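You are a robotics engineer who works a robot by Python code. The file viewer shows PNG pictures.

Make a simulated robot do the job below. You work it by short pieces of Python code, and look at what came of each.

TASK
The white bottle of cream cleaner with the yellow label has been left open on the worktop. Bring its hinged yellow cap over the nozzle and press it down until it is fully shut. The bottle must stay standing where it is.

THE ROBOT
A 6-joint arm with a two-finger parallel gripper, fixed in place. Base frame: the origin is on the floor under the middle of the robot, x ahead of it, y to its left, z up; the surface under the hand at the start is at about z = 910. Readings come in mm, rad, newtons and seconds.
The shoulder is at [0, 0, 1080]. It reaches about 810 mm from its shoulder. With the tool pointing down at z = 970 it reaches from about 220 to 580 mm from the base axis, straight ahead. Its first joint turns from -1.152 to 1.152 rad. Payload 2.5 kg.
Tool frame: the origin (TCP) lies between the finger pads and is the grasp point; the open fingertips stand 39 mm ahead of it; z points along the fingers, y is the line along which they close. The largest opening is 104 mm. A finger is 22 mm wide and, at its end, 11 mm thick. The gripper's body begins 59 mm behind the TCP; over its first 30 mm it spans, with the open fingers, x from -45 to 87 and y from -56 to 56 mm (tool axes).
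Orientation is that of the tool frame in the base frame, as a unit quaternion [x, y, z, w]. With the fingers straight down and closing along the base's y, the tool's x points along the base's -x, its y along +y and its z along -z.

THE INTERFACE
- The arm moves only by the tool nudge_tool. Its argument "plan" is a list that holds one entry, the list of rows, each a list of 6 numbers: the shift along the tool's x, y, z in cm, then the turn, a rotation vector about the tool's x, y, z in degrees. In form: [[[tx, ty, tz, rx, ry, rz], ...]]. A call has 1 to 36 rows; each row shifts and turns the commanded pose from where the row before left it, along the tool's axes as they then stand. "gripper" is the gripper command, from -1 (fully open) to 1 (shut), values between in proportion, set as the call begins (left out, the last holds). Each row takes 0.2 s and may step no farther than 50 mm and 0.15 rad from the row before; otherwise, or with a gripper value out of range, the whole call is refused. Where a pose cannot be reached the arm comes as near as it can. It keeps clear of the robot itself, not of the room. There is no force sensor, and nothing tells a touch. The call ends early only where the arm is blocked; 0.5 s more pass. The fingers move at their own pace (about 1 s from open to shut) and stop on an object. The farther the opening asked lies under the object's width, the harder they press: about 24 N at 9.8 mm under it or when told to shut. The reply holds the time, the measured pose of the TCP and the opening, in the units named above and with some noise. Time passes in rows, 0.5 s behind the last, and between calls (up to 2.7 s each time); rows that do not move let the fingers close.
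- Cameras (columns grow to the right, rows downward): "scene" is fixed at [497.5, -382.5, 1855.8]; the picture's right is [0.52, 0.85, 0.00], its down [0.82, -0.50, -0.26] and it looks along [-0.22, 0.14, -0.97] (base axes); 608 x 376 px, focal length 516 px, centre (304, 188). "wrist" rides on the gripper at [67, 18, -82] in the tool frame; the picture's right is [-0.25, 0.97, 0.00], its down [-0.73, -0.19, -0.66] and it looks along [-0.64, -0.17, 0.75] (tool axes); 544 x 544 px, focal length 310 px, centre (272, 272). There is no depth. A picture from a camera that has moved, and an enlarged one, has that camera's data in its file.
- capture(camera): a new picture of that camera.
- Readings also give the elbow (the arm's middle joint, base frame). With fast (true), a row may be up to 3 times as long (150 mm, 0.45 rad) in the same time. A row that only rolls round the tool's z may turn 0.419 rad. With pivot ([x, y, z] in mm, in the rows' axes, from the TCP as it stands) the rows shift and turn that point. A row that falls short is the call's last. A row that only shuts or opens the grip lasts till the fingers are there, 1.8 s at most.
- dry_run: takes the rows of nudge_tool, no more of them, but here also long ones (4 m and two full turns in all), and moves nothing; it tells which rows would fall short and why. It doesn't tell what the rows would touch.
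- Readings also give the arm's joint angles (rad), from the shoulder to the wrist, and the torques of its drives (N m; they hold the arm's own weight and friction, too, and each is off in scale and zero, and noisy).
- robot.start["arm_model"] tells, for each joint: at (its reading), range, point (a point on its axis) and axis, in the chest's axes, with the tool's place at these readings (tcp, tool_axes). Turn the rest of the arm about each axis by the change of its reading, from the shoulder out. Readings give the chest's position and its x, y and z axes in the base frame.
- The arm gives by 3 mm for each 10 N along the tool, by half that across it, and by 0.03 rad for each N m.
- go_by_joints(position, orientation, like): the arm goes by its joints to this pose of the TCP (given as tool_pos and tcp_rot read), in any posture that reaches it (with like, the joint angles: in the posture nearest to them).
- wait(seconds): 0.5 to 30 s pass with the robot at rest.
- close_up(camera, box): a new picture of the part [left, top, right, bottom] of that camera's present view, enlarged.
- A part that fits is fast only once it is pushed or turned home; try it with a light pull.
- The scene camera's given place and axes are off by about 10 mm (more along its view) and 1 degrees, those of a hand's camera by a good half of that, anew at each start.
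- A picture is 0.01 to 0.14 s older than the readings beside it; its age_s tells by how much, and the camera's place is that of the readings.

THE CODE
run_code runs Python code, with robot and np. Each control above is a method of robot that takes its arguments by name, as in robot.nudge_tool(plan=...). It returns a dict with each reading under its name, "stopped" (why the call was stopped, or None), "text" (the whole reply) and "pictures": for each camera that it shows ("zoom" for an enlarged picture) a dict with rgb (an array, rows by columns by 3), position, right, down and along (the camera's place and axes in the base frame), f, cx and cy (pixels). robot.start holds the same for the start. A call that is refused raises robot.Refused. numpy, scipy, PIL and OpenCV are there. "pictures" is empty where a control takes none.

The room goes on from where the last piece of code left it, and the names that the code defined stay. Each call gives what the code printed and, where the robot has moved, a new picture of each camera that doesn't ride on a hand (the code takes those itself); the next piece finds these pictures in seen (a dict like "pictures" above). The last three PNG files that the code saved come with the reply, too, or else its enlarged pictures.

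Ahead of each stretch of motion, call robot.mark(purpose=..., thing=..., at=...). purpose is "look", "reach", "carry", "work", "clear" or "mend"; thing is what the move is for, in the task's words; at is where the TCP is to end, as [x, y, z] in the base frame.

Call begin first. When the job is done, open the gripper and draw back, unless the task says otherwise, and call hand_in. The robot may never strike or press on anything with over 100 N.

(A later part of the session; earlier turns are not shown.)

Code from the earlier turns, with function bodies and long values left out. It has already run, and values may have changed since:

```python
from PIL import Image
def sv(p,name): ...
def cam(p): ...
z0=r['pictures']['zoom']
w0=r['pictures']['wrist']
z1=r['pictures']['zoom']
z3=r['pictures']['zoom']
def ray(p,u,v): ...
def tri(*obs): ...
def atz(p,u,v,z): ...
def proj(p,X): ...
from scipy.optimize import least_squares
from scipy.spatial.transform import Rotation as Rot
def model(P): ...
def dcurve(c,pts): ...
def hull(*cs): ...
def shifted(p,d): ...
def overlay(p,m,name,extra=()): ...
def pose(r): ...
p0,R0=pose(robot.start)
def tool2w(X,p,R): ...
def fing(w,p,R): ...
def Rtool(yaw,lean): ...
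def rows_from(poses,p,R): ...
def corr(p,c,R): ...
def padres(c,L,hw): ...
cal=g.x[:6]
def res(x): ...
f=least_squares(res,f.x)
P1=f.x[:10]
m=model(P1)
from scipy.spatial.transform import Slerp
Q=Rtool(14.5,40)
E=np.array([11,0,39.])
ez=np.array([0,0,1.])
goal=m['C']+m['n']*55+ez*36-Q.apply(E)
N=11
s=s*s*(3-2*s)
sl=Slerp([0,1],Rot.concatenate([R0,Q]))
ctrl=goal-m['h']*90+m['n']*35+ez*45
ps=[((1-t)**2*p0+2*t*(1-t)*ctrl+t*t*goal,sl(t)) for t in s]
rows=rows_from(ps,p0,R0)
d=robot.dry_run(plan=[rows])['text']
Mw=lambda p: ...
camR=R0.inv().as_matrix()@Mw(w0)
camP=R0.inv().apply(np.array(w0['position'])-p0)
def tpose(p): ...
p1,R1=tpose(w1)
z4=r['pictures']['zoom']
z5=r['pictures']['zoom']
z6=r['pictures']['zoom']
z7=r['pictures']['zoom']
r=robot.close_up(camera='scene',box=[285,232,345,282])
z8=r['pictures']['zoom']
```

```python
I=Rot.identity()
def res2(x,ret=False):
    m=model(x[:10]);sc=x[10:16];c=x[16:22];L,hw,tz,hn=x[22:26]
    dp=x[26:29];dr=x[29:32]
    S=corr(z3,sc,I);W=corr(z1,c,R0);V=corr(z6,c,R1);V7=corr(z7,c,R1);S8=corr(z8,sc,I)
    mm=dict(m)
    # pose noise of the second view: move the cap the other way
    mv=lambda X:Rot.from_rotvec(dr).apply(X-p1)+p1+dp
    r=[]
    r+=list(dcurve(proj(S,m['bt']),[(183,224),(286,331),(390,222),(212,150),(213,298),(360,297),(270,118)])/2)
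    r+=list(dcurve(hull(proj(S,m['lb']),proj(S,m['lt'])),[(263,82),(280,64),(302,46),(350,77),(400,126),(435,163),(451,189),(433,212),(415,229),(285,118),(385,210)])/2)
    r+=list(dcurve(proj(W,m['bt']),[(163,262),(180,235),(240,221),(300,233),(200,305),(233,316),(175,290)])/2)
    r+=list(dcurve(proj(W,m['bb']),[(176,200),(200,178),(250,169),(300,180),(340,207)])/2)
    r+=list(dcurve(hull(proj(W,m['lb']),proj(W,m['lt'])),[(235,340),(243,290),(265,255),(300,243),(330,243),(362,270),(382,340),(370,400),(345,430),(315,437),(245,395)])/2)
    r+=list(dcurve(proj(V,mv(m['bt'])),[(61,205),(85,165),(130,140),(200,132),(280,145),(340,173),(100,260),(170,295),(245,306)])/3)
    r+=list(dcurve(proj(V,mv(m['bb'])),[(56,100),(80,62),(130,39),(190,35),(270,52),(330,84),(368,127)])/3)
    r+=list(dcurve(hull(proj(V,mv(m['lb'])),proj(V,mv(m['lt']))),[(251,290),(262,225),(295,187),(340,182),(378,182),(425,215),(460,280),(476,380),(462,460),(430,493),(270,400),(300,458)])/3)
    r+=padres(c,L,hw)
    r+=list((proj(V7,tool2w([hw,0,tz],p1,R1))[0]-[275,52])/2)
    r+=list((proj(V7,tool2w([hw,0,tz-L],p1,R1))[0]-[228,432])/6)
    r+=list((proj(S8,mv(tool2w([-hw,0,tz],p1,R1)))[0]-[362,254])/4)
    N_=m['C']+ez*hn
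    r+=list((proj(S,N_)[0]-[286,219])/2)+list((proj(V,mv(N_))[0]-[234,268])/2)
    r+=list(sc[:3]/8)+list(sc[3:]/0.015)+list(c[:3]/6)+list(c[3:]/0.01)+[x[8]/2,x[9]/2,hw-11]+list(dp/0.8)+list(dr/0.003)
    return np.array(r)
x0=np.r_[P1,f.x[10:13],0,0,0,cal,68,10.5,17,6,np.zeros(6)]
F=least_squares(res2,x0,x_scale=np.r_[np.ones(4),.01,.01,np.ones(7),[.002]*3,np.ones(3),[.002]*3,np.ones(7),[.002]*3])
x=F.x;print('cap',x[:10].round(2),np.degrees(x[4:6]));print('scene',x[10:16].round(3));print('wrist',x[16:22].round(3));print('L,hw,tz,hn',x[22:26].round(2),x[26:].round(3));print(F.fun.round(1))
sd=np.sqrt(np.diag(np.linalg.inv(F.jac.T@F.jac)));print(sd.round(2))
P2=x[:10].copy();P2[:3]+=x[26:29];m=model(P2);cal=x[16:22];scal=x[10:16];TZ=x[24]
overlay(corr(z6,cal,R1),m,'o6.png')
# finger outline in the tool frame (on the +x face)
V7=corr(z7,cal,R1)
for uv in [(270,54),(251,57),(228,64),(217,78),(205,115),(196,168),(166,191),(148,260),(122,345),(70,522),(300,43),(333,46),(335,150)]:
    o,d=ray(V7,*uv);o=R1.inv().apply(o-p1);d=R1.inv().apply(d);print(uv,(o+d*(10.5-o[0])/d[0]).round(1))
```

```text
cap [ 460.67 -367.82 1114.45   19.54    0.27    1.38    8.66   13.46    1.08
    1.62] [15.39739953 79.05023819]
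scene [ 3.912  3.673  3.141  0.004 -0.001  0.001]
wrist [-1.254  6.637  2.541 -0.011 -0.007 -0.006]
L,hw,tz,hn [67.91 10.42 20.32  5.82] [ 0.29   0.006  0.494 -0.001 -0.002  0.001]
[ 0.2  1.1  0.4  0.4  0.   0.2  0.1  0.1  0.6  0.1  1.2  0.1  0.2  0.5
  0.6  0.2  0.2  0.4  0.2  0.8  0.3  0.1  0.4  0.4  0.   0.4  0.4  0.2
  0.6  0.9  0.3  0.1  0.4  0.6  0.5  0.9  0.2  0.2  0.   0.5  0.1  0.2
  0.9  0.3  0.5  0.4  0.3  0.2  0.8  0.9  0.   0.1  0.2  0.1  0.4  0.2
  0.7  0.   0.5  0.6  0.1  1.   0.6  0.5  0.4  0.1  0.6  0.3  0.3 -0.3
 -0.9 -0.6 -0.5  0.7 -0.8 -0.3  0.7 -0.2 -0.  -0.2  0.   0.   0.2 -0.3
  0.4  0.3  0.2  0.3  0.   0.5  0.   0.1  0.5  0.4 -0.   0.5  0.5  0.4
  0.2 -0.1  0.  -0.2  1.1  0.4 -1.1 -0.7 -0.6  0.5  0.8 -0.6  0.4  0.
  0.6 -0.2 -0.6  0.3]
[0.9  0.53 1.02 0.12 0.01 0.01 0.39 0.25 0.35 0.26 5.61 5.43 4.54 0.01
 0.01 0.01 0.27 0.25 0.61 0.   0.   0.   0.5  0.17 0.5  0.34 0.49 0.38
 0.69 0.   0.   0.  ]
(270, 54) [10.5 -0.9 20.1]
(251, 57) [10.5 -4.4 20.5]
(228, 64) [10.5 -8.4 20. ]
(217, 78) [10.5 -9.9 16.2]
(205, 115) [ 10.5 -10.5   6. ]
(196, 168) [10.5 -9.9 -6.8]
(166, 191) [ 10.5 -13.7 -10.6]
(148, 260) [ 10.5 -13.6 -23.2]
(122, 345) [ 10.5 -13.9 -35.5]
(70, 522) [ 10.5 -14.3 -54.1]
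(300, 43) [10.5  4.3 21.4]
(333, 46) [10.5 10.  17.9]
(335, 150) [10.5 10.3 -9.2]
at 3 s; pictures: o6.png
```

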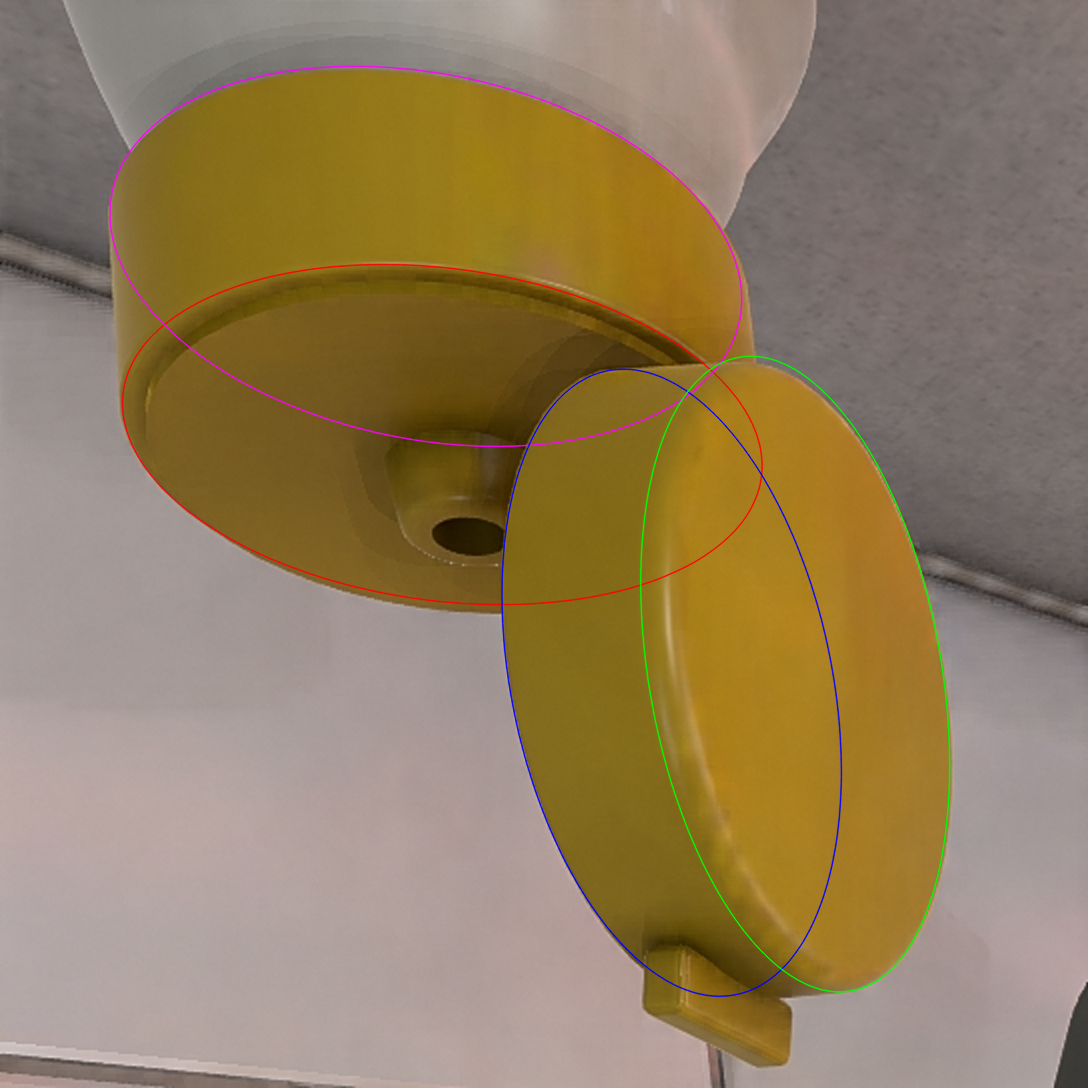

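```python
K=np.array([10.5,-9.5,20.])
rho,tt=32.,7.3
def Kpos(th,extra=0):
    a=np.radians(th);t=tt+extra
    return m['H']-m['n']*(rho*np.cos(a)-t*np.sin(a))+ez*(rho*np.sin(a)+t*np.cos(a))
tcp=lambda X:X-Q.apply(K)
loc=lambda X:np.array([(X-m['C'])@m['h'],(X-m['C'])@m['n'],(X-m['C'])[2]]).round(1)
cp=p1.copy();k0=cp+Q.apply(K);print(loc(k0),loc(Kpos(80)))
a=Kpos(80,3);c=Kpos(80,13)
pts=[(1-t)**2*k0+2*t*(1-t)*c+t*t*a for t in(.15,.42,.72,1)]+[Kpos(th) for th in(79,73,66,59,52,47)]
print([loc(p).tolist() for p in pts])
rows=rows_from([(tcp(p),Q) for p in pts],cp,Q)
robot.mark(purpose='work',thing='hinged yellow cap',at=tcp(pts[-1]).round().tolist())
r=robot.nudge_tool(plan=[rows]);print(r['text']);cp=tcp(pts[-1]);print(cp)
def look(ang,box=(140,110,340,310)):
    global zz,pz,Rz
    zz=robot.close_up(camera='wrist',box=list(box))['pictures']['zoom'];pz,Rz=tpose(zz)
    P=P2.copy();P[5]=np.radians(ang);mm=model(P)
    print('K',loc(pz+Rz.apply(K)),pz.round(1))
    overlay(corr(zz,cal,Rz),mm,'a.png')
    s=robot.close_up(camera='scene',box=[255,260,335,340])['pictures']['zoom'];overlay(corr(s,scal,I),mm,'b.png')
look(47)
```

```text
[-13.8  44.7  50.7] [ 0.  22.3 34.4]
[[-10.0, 41.8, 46.7], [-4.6, 36.6, 41.1], [-1.1, 30.7, 36.9], [0.0, 25.2, 34.9], [0.0, 21.7, 34.4], [-0.0, 18.2, 34.4], [0.0, 14.3, 33.8], [0.0, 10.4, 32.8], [0.0, 6.7, 31.3], [0.0, 4.1, 30.0]]
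t: 5.0
tool_pos: [452.1, -354.5, 1165.8]
tcp_rot: [-0.12, 0.933, 0.042, 0.338]
gripper_width: 0.0
joint angles: [0.874, 0.702, 0.0, 0.929, 0.229, 1.477, -1.691]
joint torques: [-0.38, -11.54, 0.37, -3.76, 0.75, -0.02, -0.03]
elbow: [153.4, -178.2, 1314.1]
joints allow a turn about the tool's z of: [4.712, -1.222]
chest position: [-0.4, -0.1, 1081.3]
chest axes: [[1.0, 0.0, 0.0], [0.0, 1.0, 0.0], [0.0, 0.0, 1.0]]
[ 452.8206655  -355.82842797 1167.01850172]
K [ 2.   4.5 27.6] [ 454.6 -354.9 1164.6]
at 5 s; pictures: scene, a.png, b.png
```

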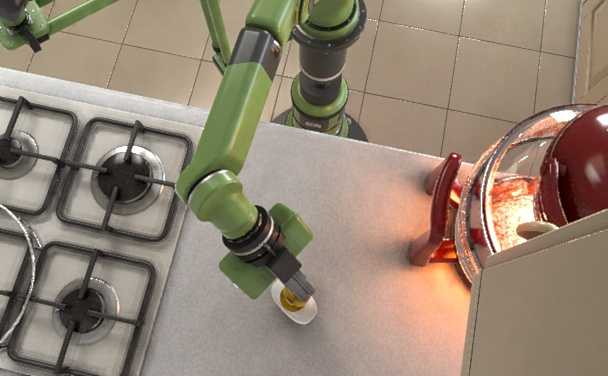

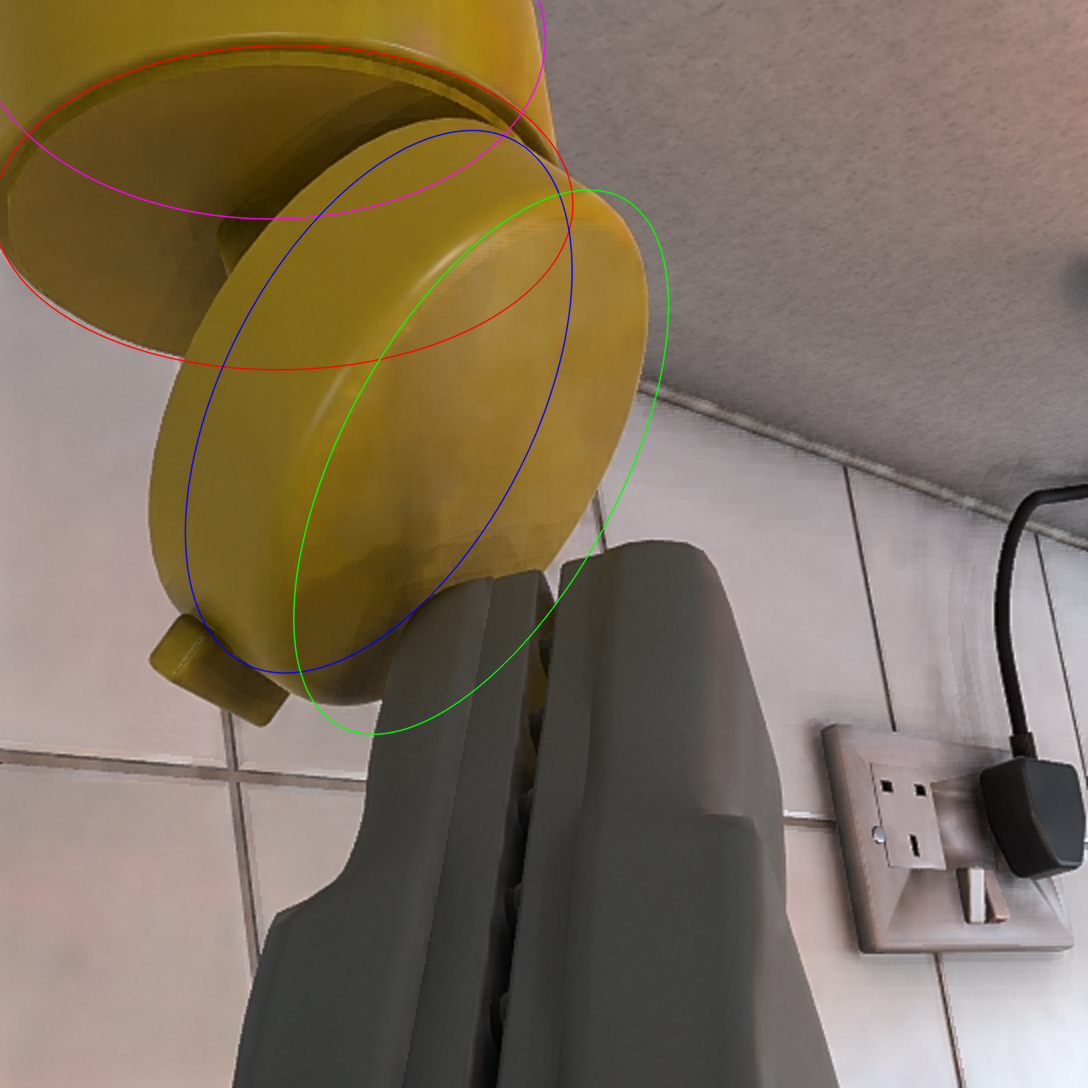

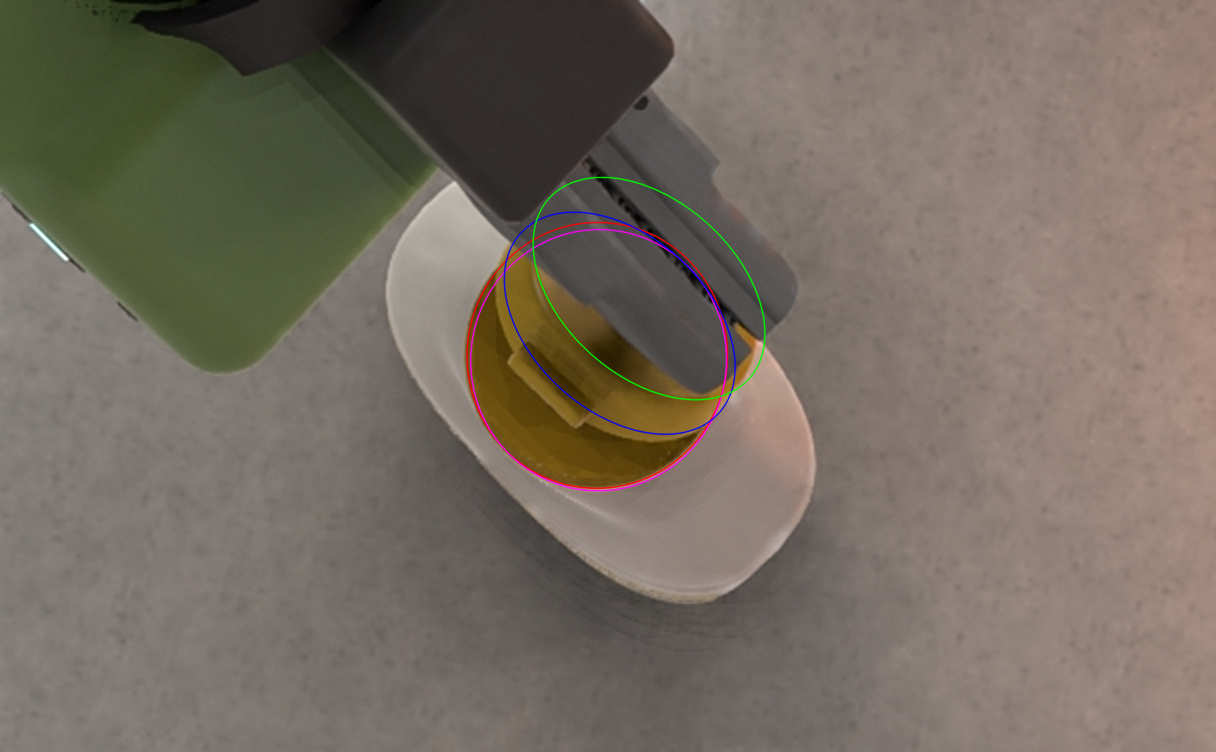

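```python
pts=[Kpos(th) for th in(42,35,28,21,15,10,6)]
last=pts[-1].copy()
pts+=[last-m['n']*0.3-ez*d for d in(2,3.5,5)]
print([loc(p).tolist() for p in pts])
rows=rows_from([(tcp(p),Q) for p in pts],cp,Q)
robot.mark(purpose='work',thing='hinged yellow cap',at=tcp(pts[-1]).round().tolist())
r=robot.nudge_tool(plan=[rows]);print(r['text']);cp=tcp(pts[-1]);print(cp)
look(0,(150,110,330,290));sv(zz,'c.png')
```

```text
[[0.0, 1.7, 28.5], [0.0, -1.4, 26.0], [0.0, -4.2, 23.1], [0.0, -6.6, 19.9], [0.0, -8.4, 17.0], [0.0, -9.6, 14.4], [0.0, -10.4, 12.2], [0.0, -10.7, 10.2], [0.0, -10.7, 8.7], [0.0, -10.7, 7.2]]
t: 7.3
tool_pos: [455.5, -369.6, 1147.7]
tcp_rot: [-0.121, 0.932, 0.041, 0.34]
gripper_width: 0.0
joint angles: [0.892, 0.752, 0.0, 0.904, 0.25, 1.459, -1.717]
joint torques: [0.05, -7.26, 0.49, -0.71, -0.44, -0.01, -0.06]
elbow: [154.6, -188.9, 1303.5]
joints allow a turn about the tool's z of: [4.712, -1.222]
chest position: [-0.5, -0.0, 1081.3]
chest axes: [[1.0, 0.0, 0.0001], [0.0, 1.0, -0.0001], [-0.0001, 0.0001, 1.0]]
[ 456.77058067 -370.17104713 1144.2415159 ]
K [-1.8 -9.9 10.2] [ 454.7 -369.8 1147.2]
at 7 s; pictures: scene, a.png, b.png, c.png
```

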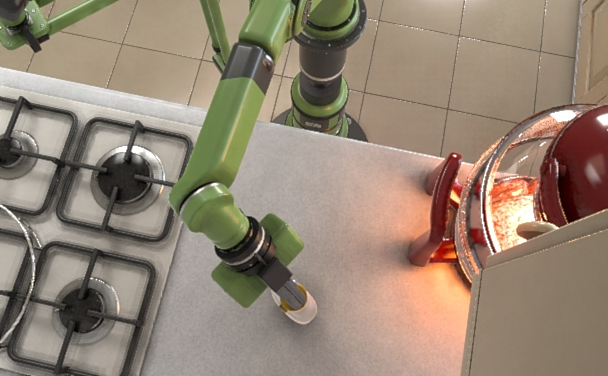

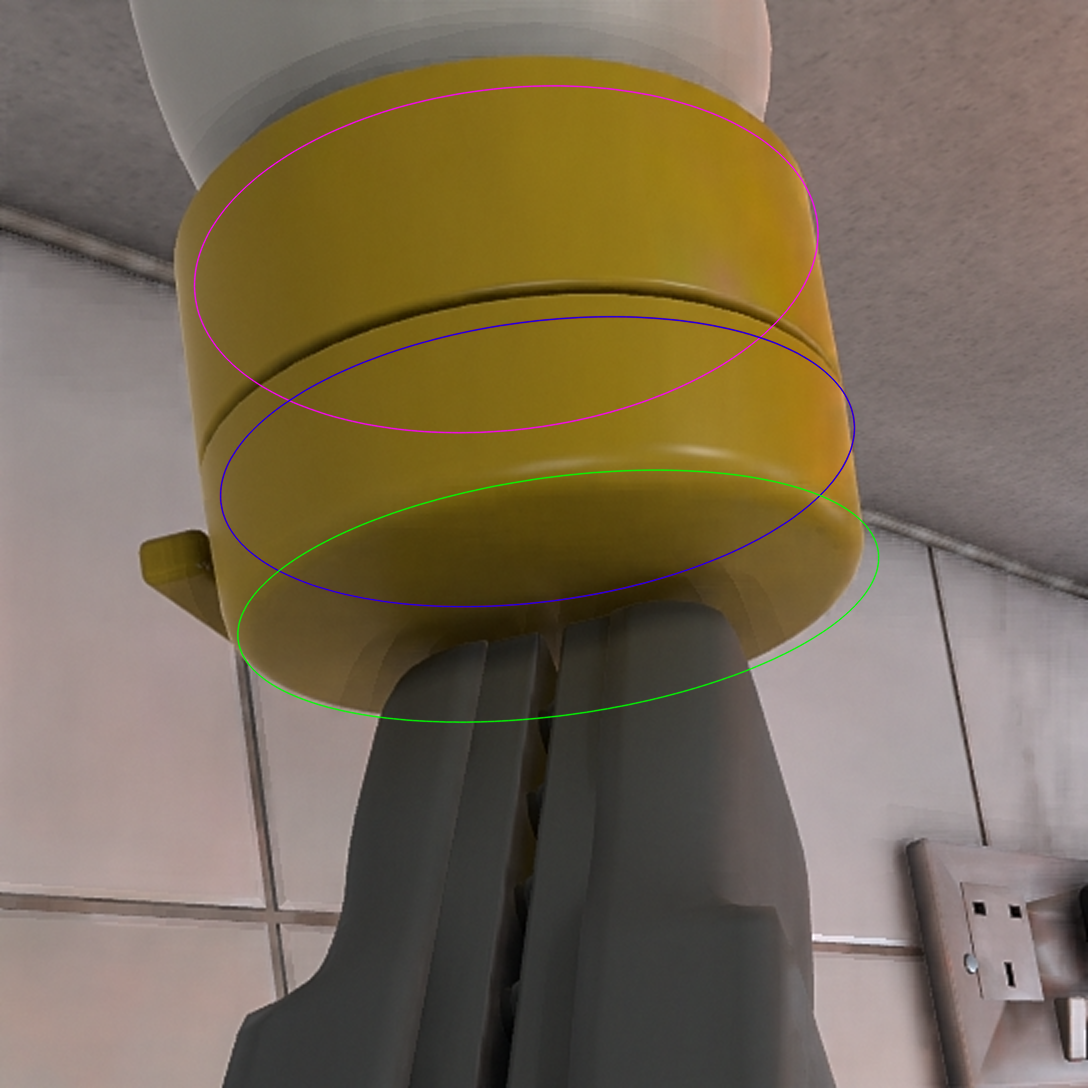

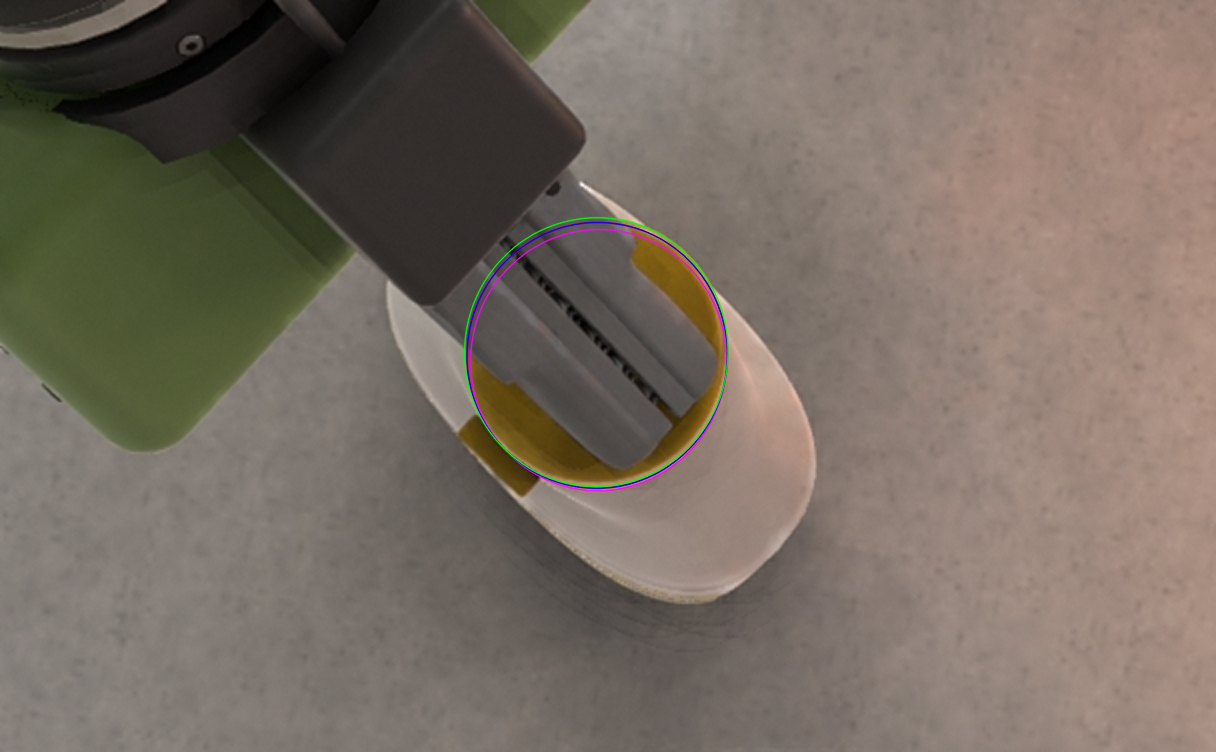

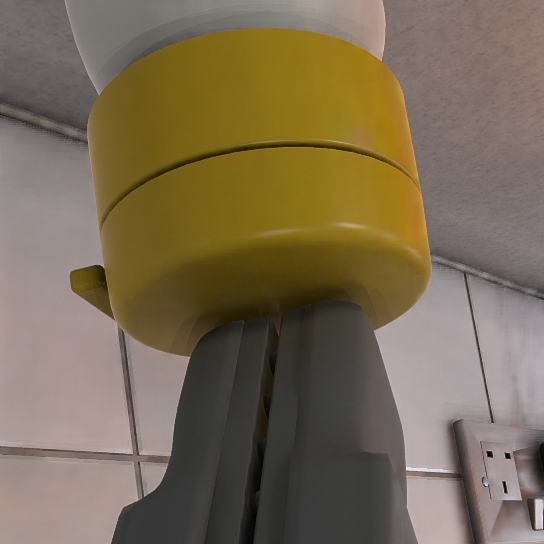

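```python
def seam(tag):
    a=robot.close_up(camera='wrist',box=[168,135,258,225])['pictures']['zoom'];sv(a,f'sa{tag}.png')
    b=robot.close_up(camera='wrist',box=[215,120,305,210])['pictures']['zoom'];sv(b,f'sb{tag}.png')
    return a,b
sa0,sb0=seam(0)
```

```text
at 7 s; pictures: sa0.png, sb0.png
```

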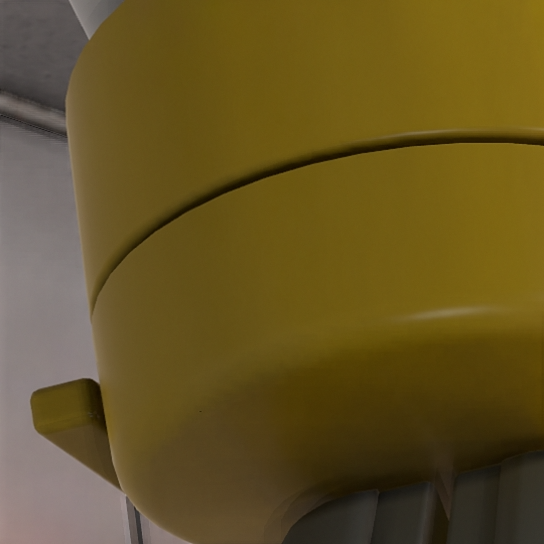

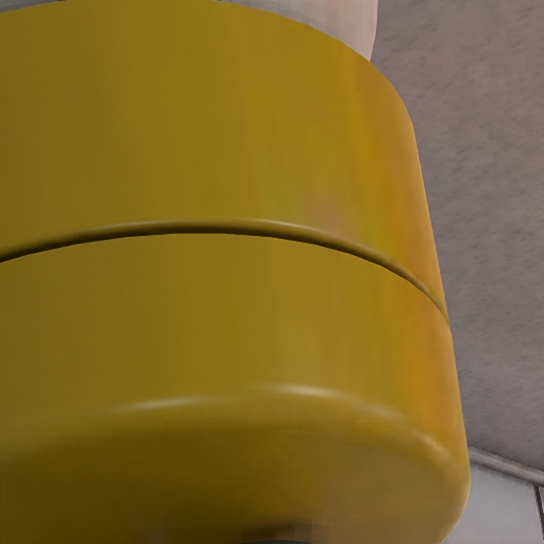

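```python
base=cp.copy()
ps=[(base-ez*d+m['h']*0.2*d,Q) for d in(1.8,3.6,5,5)]
robot.mark(purpose='work',thing='hinged yellow cap',at=ps[-1][0].round().tolist())
r=robot.nudge_tool(plan=[rows_from(ps,cp,Q)]);print(r['text']);cp=ps[-1][0]
sa1,sb1=seam(1)
s=robot.close_up(camera='scene',box=[255,260,335,340])['pictures']['zoom'];overlay(corr(s,scal,I),model(np.r_[P2[:5],0,P2[6:]]),'b.png')
```

```text
t: 8.1
tool_pos: [455.6, -370.0, 1147.6]
tcp_rot: [-0.121, 0.931, 0.04, 0.343]
gripper_width: 0.0
joint angles: [0.894, 0.75, 0.0, 0.908, 0.257, 1.452, -1.721]
joint torques: [-0.1, -2.23, 0.42, 1.32, -1.32, -0.3, -0.08]
elbow: [154.0, -188.2, 1305.2]
joints allow a turn about the tool's z of: [4.712, -1.222]
chest position: [-0.6, 0.1, 1081.3]
chest axes: [[1.0, 0.0, 0.0002], [0.0, 1.0, -0.0002], [-0.0002, 0.0002, 1.0]]
at 8 s; pictures: scene, sa1.png, sb1.png, b.png
```

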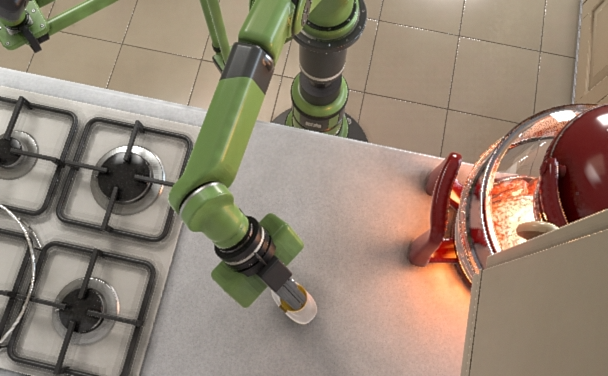

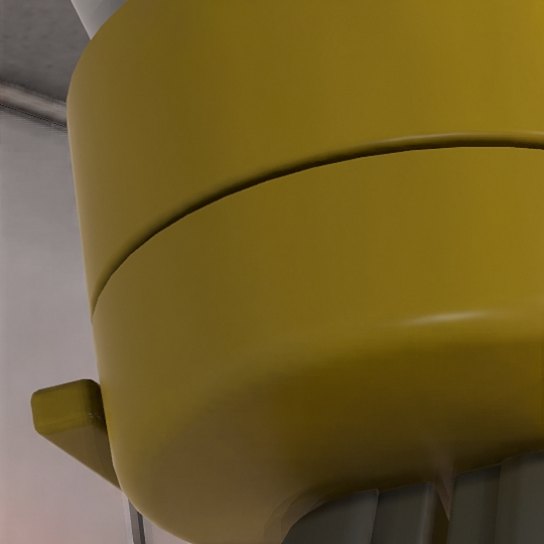

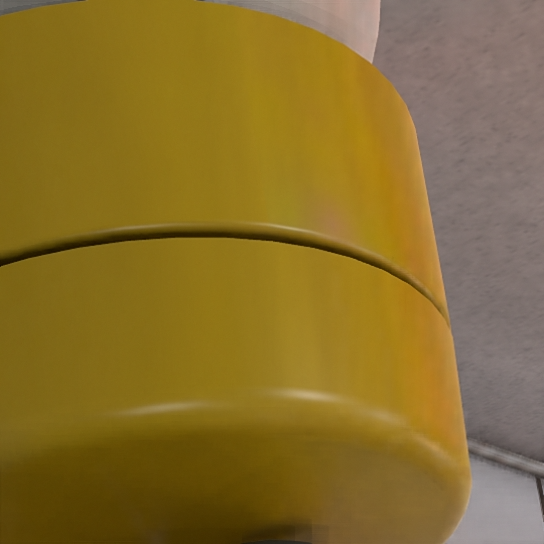

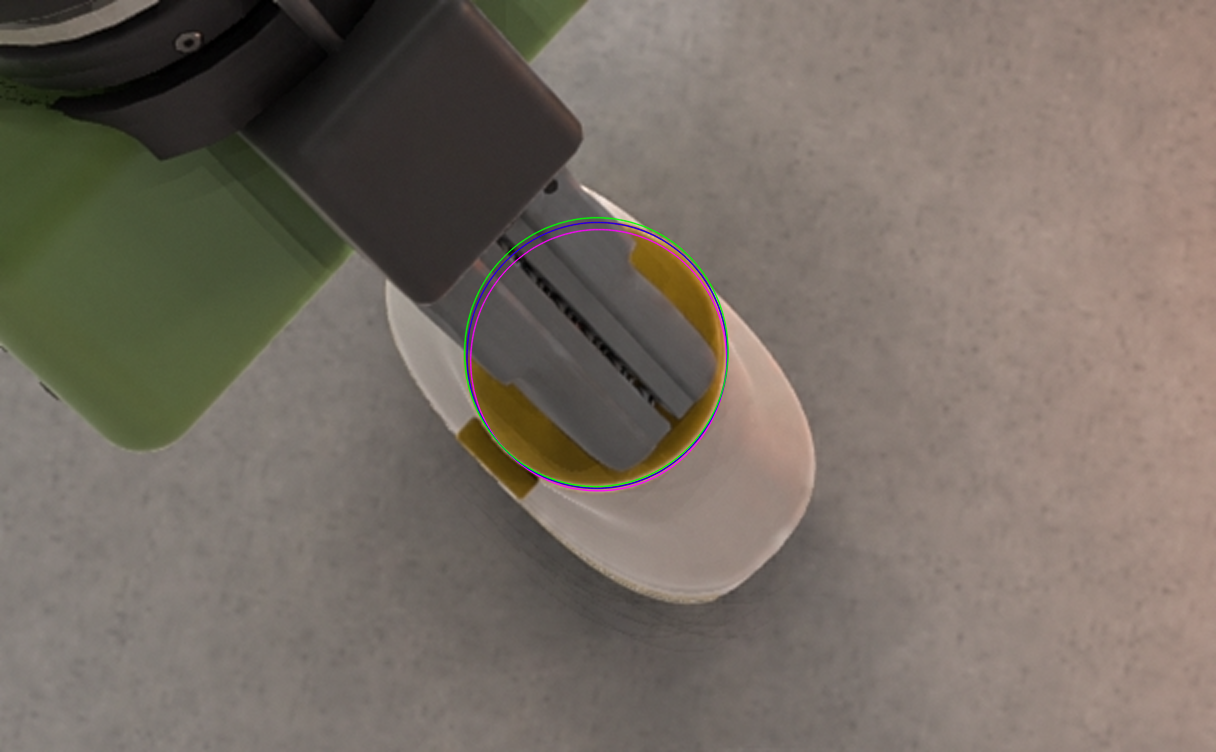

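```python
base=cp.copy()
ps=[(base+ez*u-m['h']*b,Q) for u,b in((4,.8),(10,1.8),(17,5),(24,12))]
robot.mark(purpose='clear',thing='hinged yellow cap',at=ps[-1][0].round().tolist())
r=robot.nudge_tool(plan=[rows_from(ps,cp,Q)]);print(r['text']);cp=ps[-1][0]
a=robot.close_up(camera='wrist',box=[160,85,310,235])['pictures']['zoom'];sv(a,'a.png')
b=robot.close_up(camera='wrist',box=[165,110,255,200])['pictures']['zoom'];sv(b,'b.png')
```

```text
t: 9.3
tool_pos: [444.7, -373.3, 1161.7]
tcp_rot: [-0.12, 0.932, 0.043, 0.339]
gripper_width: 0.0
joint angles: [0.913, 0.74, 0.0, 0.869, 0.216, 1.525, -1.726]
joint torques: [-0.13, -12.13, 0.6, -3.78, 0.77, 0.12, -0.07]
elbow: [150.3, -192.0, 1305.9]
joints allow a turn about the tool's z of: [4.712, -1.222]
chest position: [-0.4, -0.1, 1081.3]
chest axes: [[1.0, 0.0, 0.0], [0.0, 1.0, 0.0], [0.0, 0.0, 1.0]]
at 9 s; pictures: scene, a.png, b.png
```

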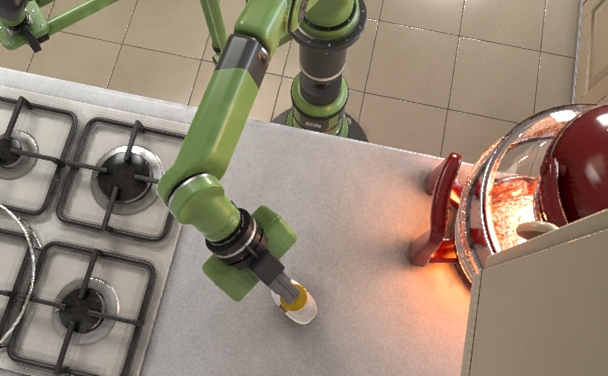

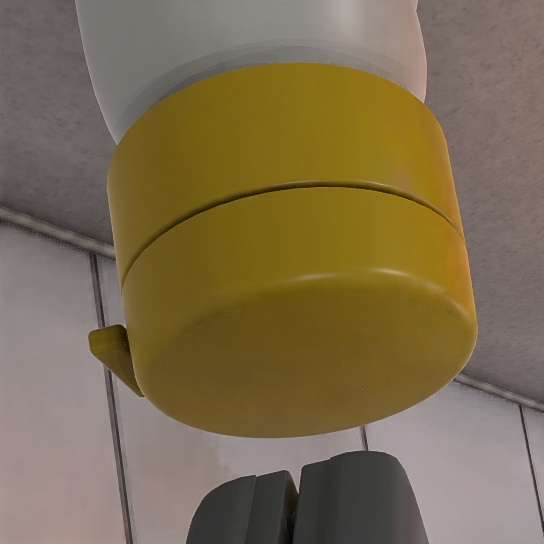

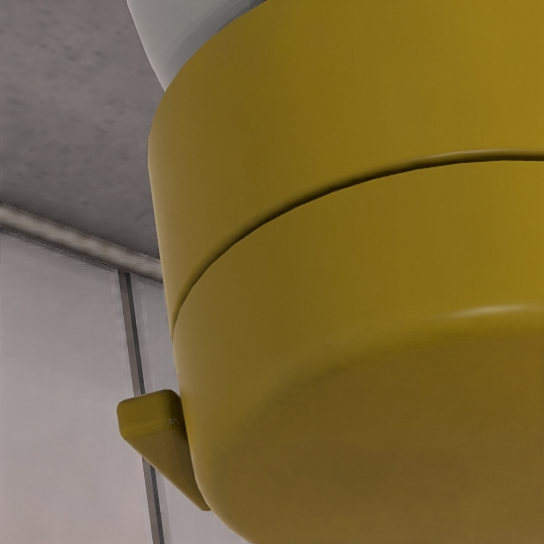

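```python
base=cp.copy();D=np.array([-105,35,85.])
ps=[(base+D*t,Q) for t in(.1,.28,.52,.76,.93,1)]
rows=rows_from(ps,cp,Q);d=robot.dry_run(plan=[rows])['text'];print(d)
if 'every row' in d:
    robot.mark(purpose='clear',thing='hinged yellow cap',at=ps[-1][0].round().tolist())
    r=robot.nudge_tool(plan=[rows],gripper=-1);print(r['text']);cp=ps[-1][0]
    s=robot.close_up(camera='scene',box=[255,260,335,340])['pictures']['zoom']
    Image.fromarray(np.vstack([z0['rgb'],s['rgb']]).astype(np.uint8)).save('cmp.png')
    w=robot.capture(camera='wrist')['pictures']['wrist'];sv(w,'w.png')
    u,v=proj(corr(w,cal,Q),m['C'])[0]
    a=robot.close_up(camera='wrist',box=[int(u-50),int(v-50),int(u+50),int(v+50)])['pictures']['zoom'];sv(a,'a.png')
```

```text
every row is in reach
t: 10.9
tool_pos: [340.8, -337.2, 1249.0]
tcp_rot: [-0.119, 0.932, 0.041, 0.34]
gripper_width: 103.9
joint angles: [1.052, 0.41, 0.0, 1.129, 0.159, 1.707, -1.868]
joint torques: [-0.17, -8.78, 0.51, -4.1, 0.64, 0.28, -0.02]
elbow: [75.8, -135.8, 1369.9]
joints allow a turn about the tool's z of: [4.887, -1.047]
chest position: [-0.4, -0.1, 1081.3]
chest axes: [[1.0, 0.0, 0.0], [0.0, 1.0, 0.0], [0.0, 0.0, 1.0]]
at 11 s; pictures: scene, cmp.png, w.png, a.png
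```

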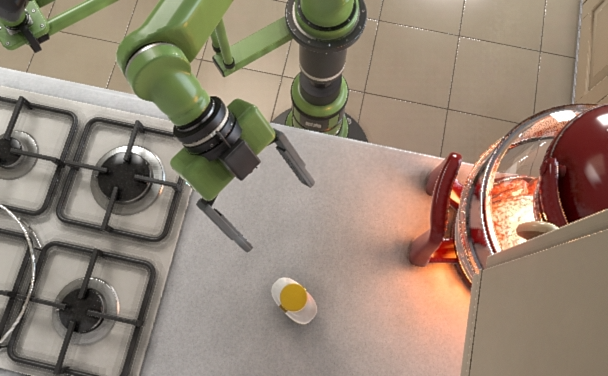

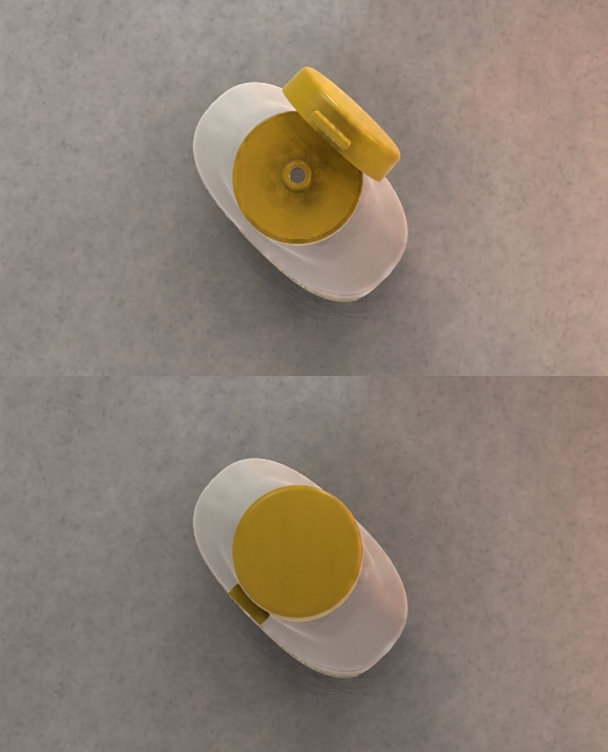

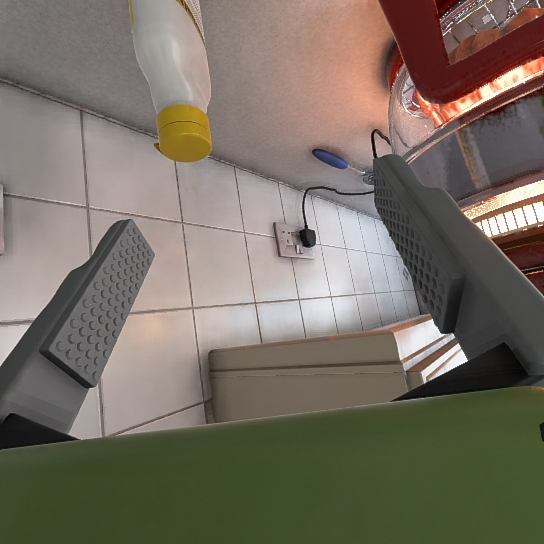

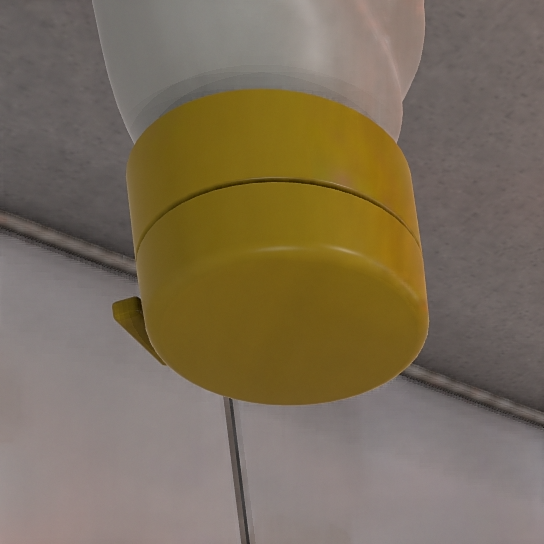

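Request:
hand_in()

```text
Handed in.
```

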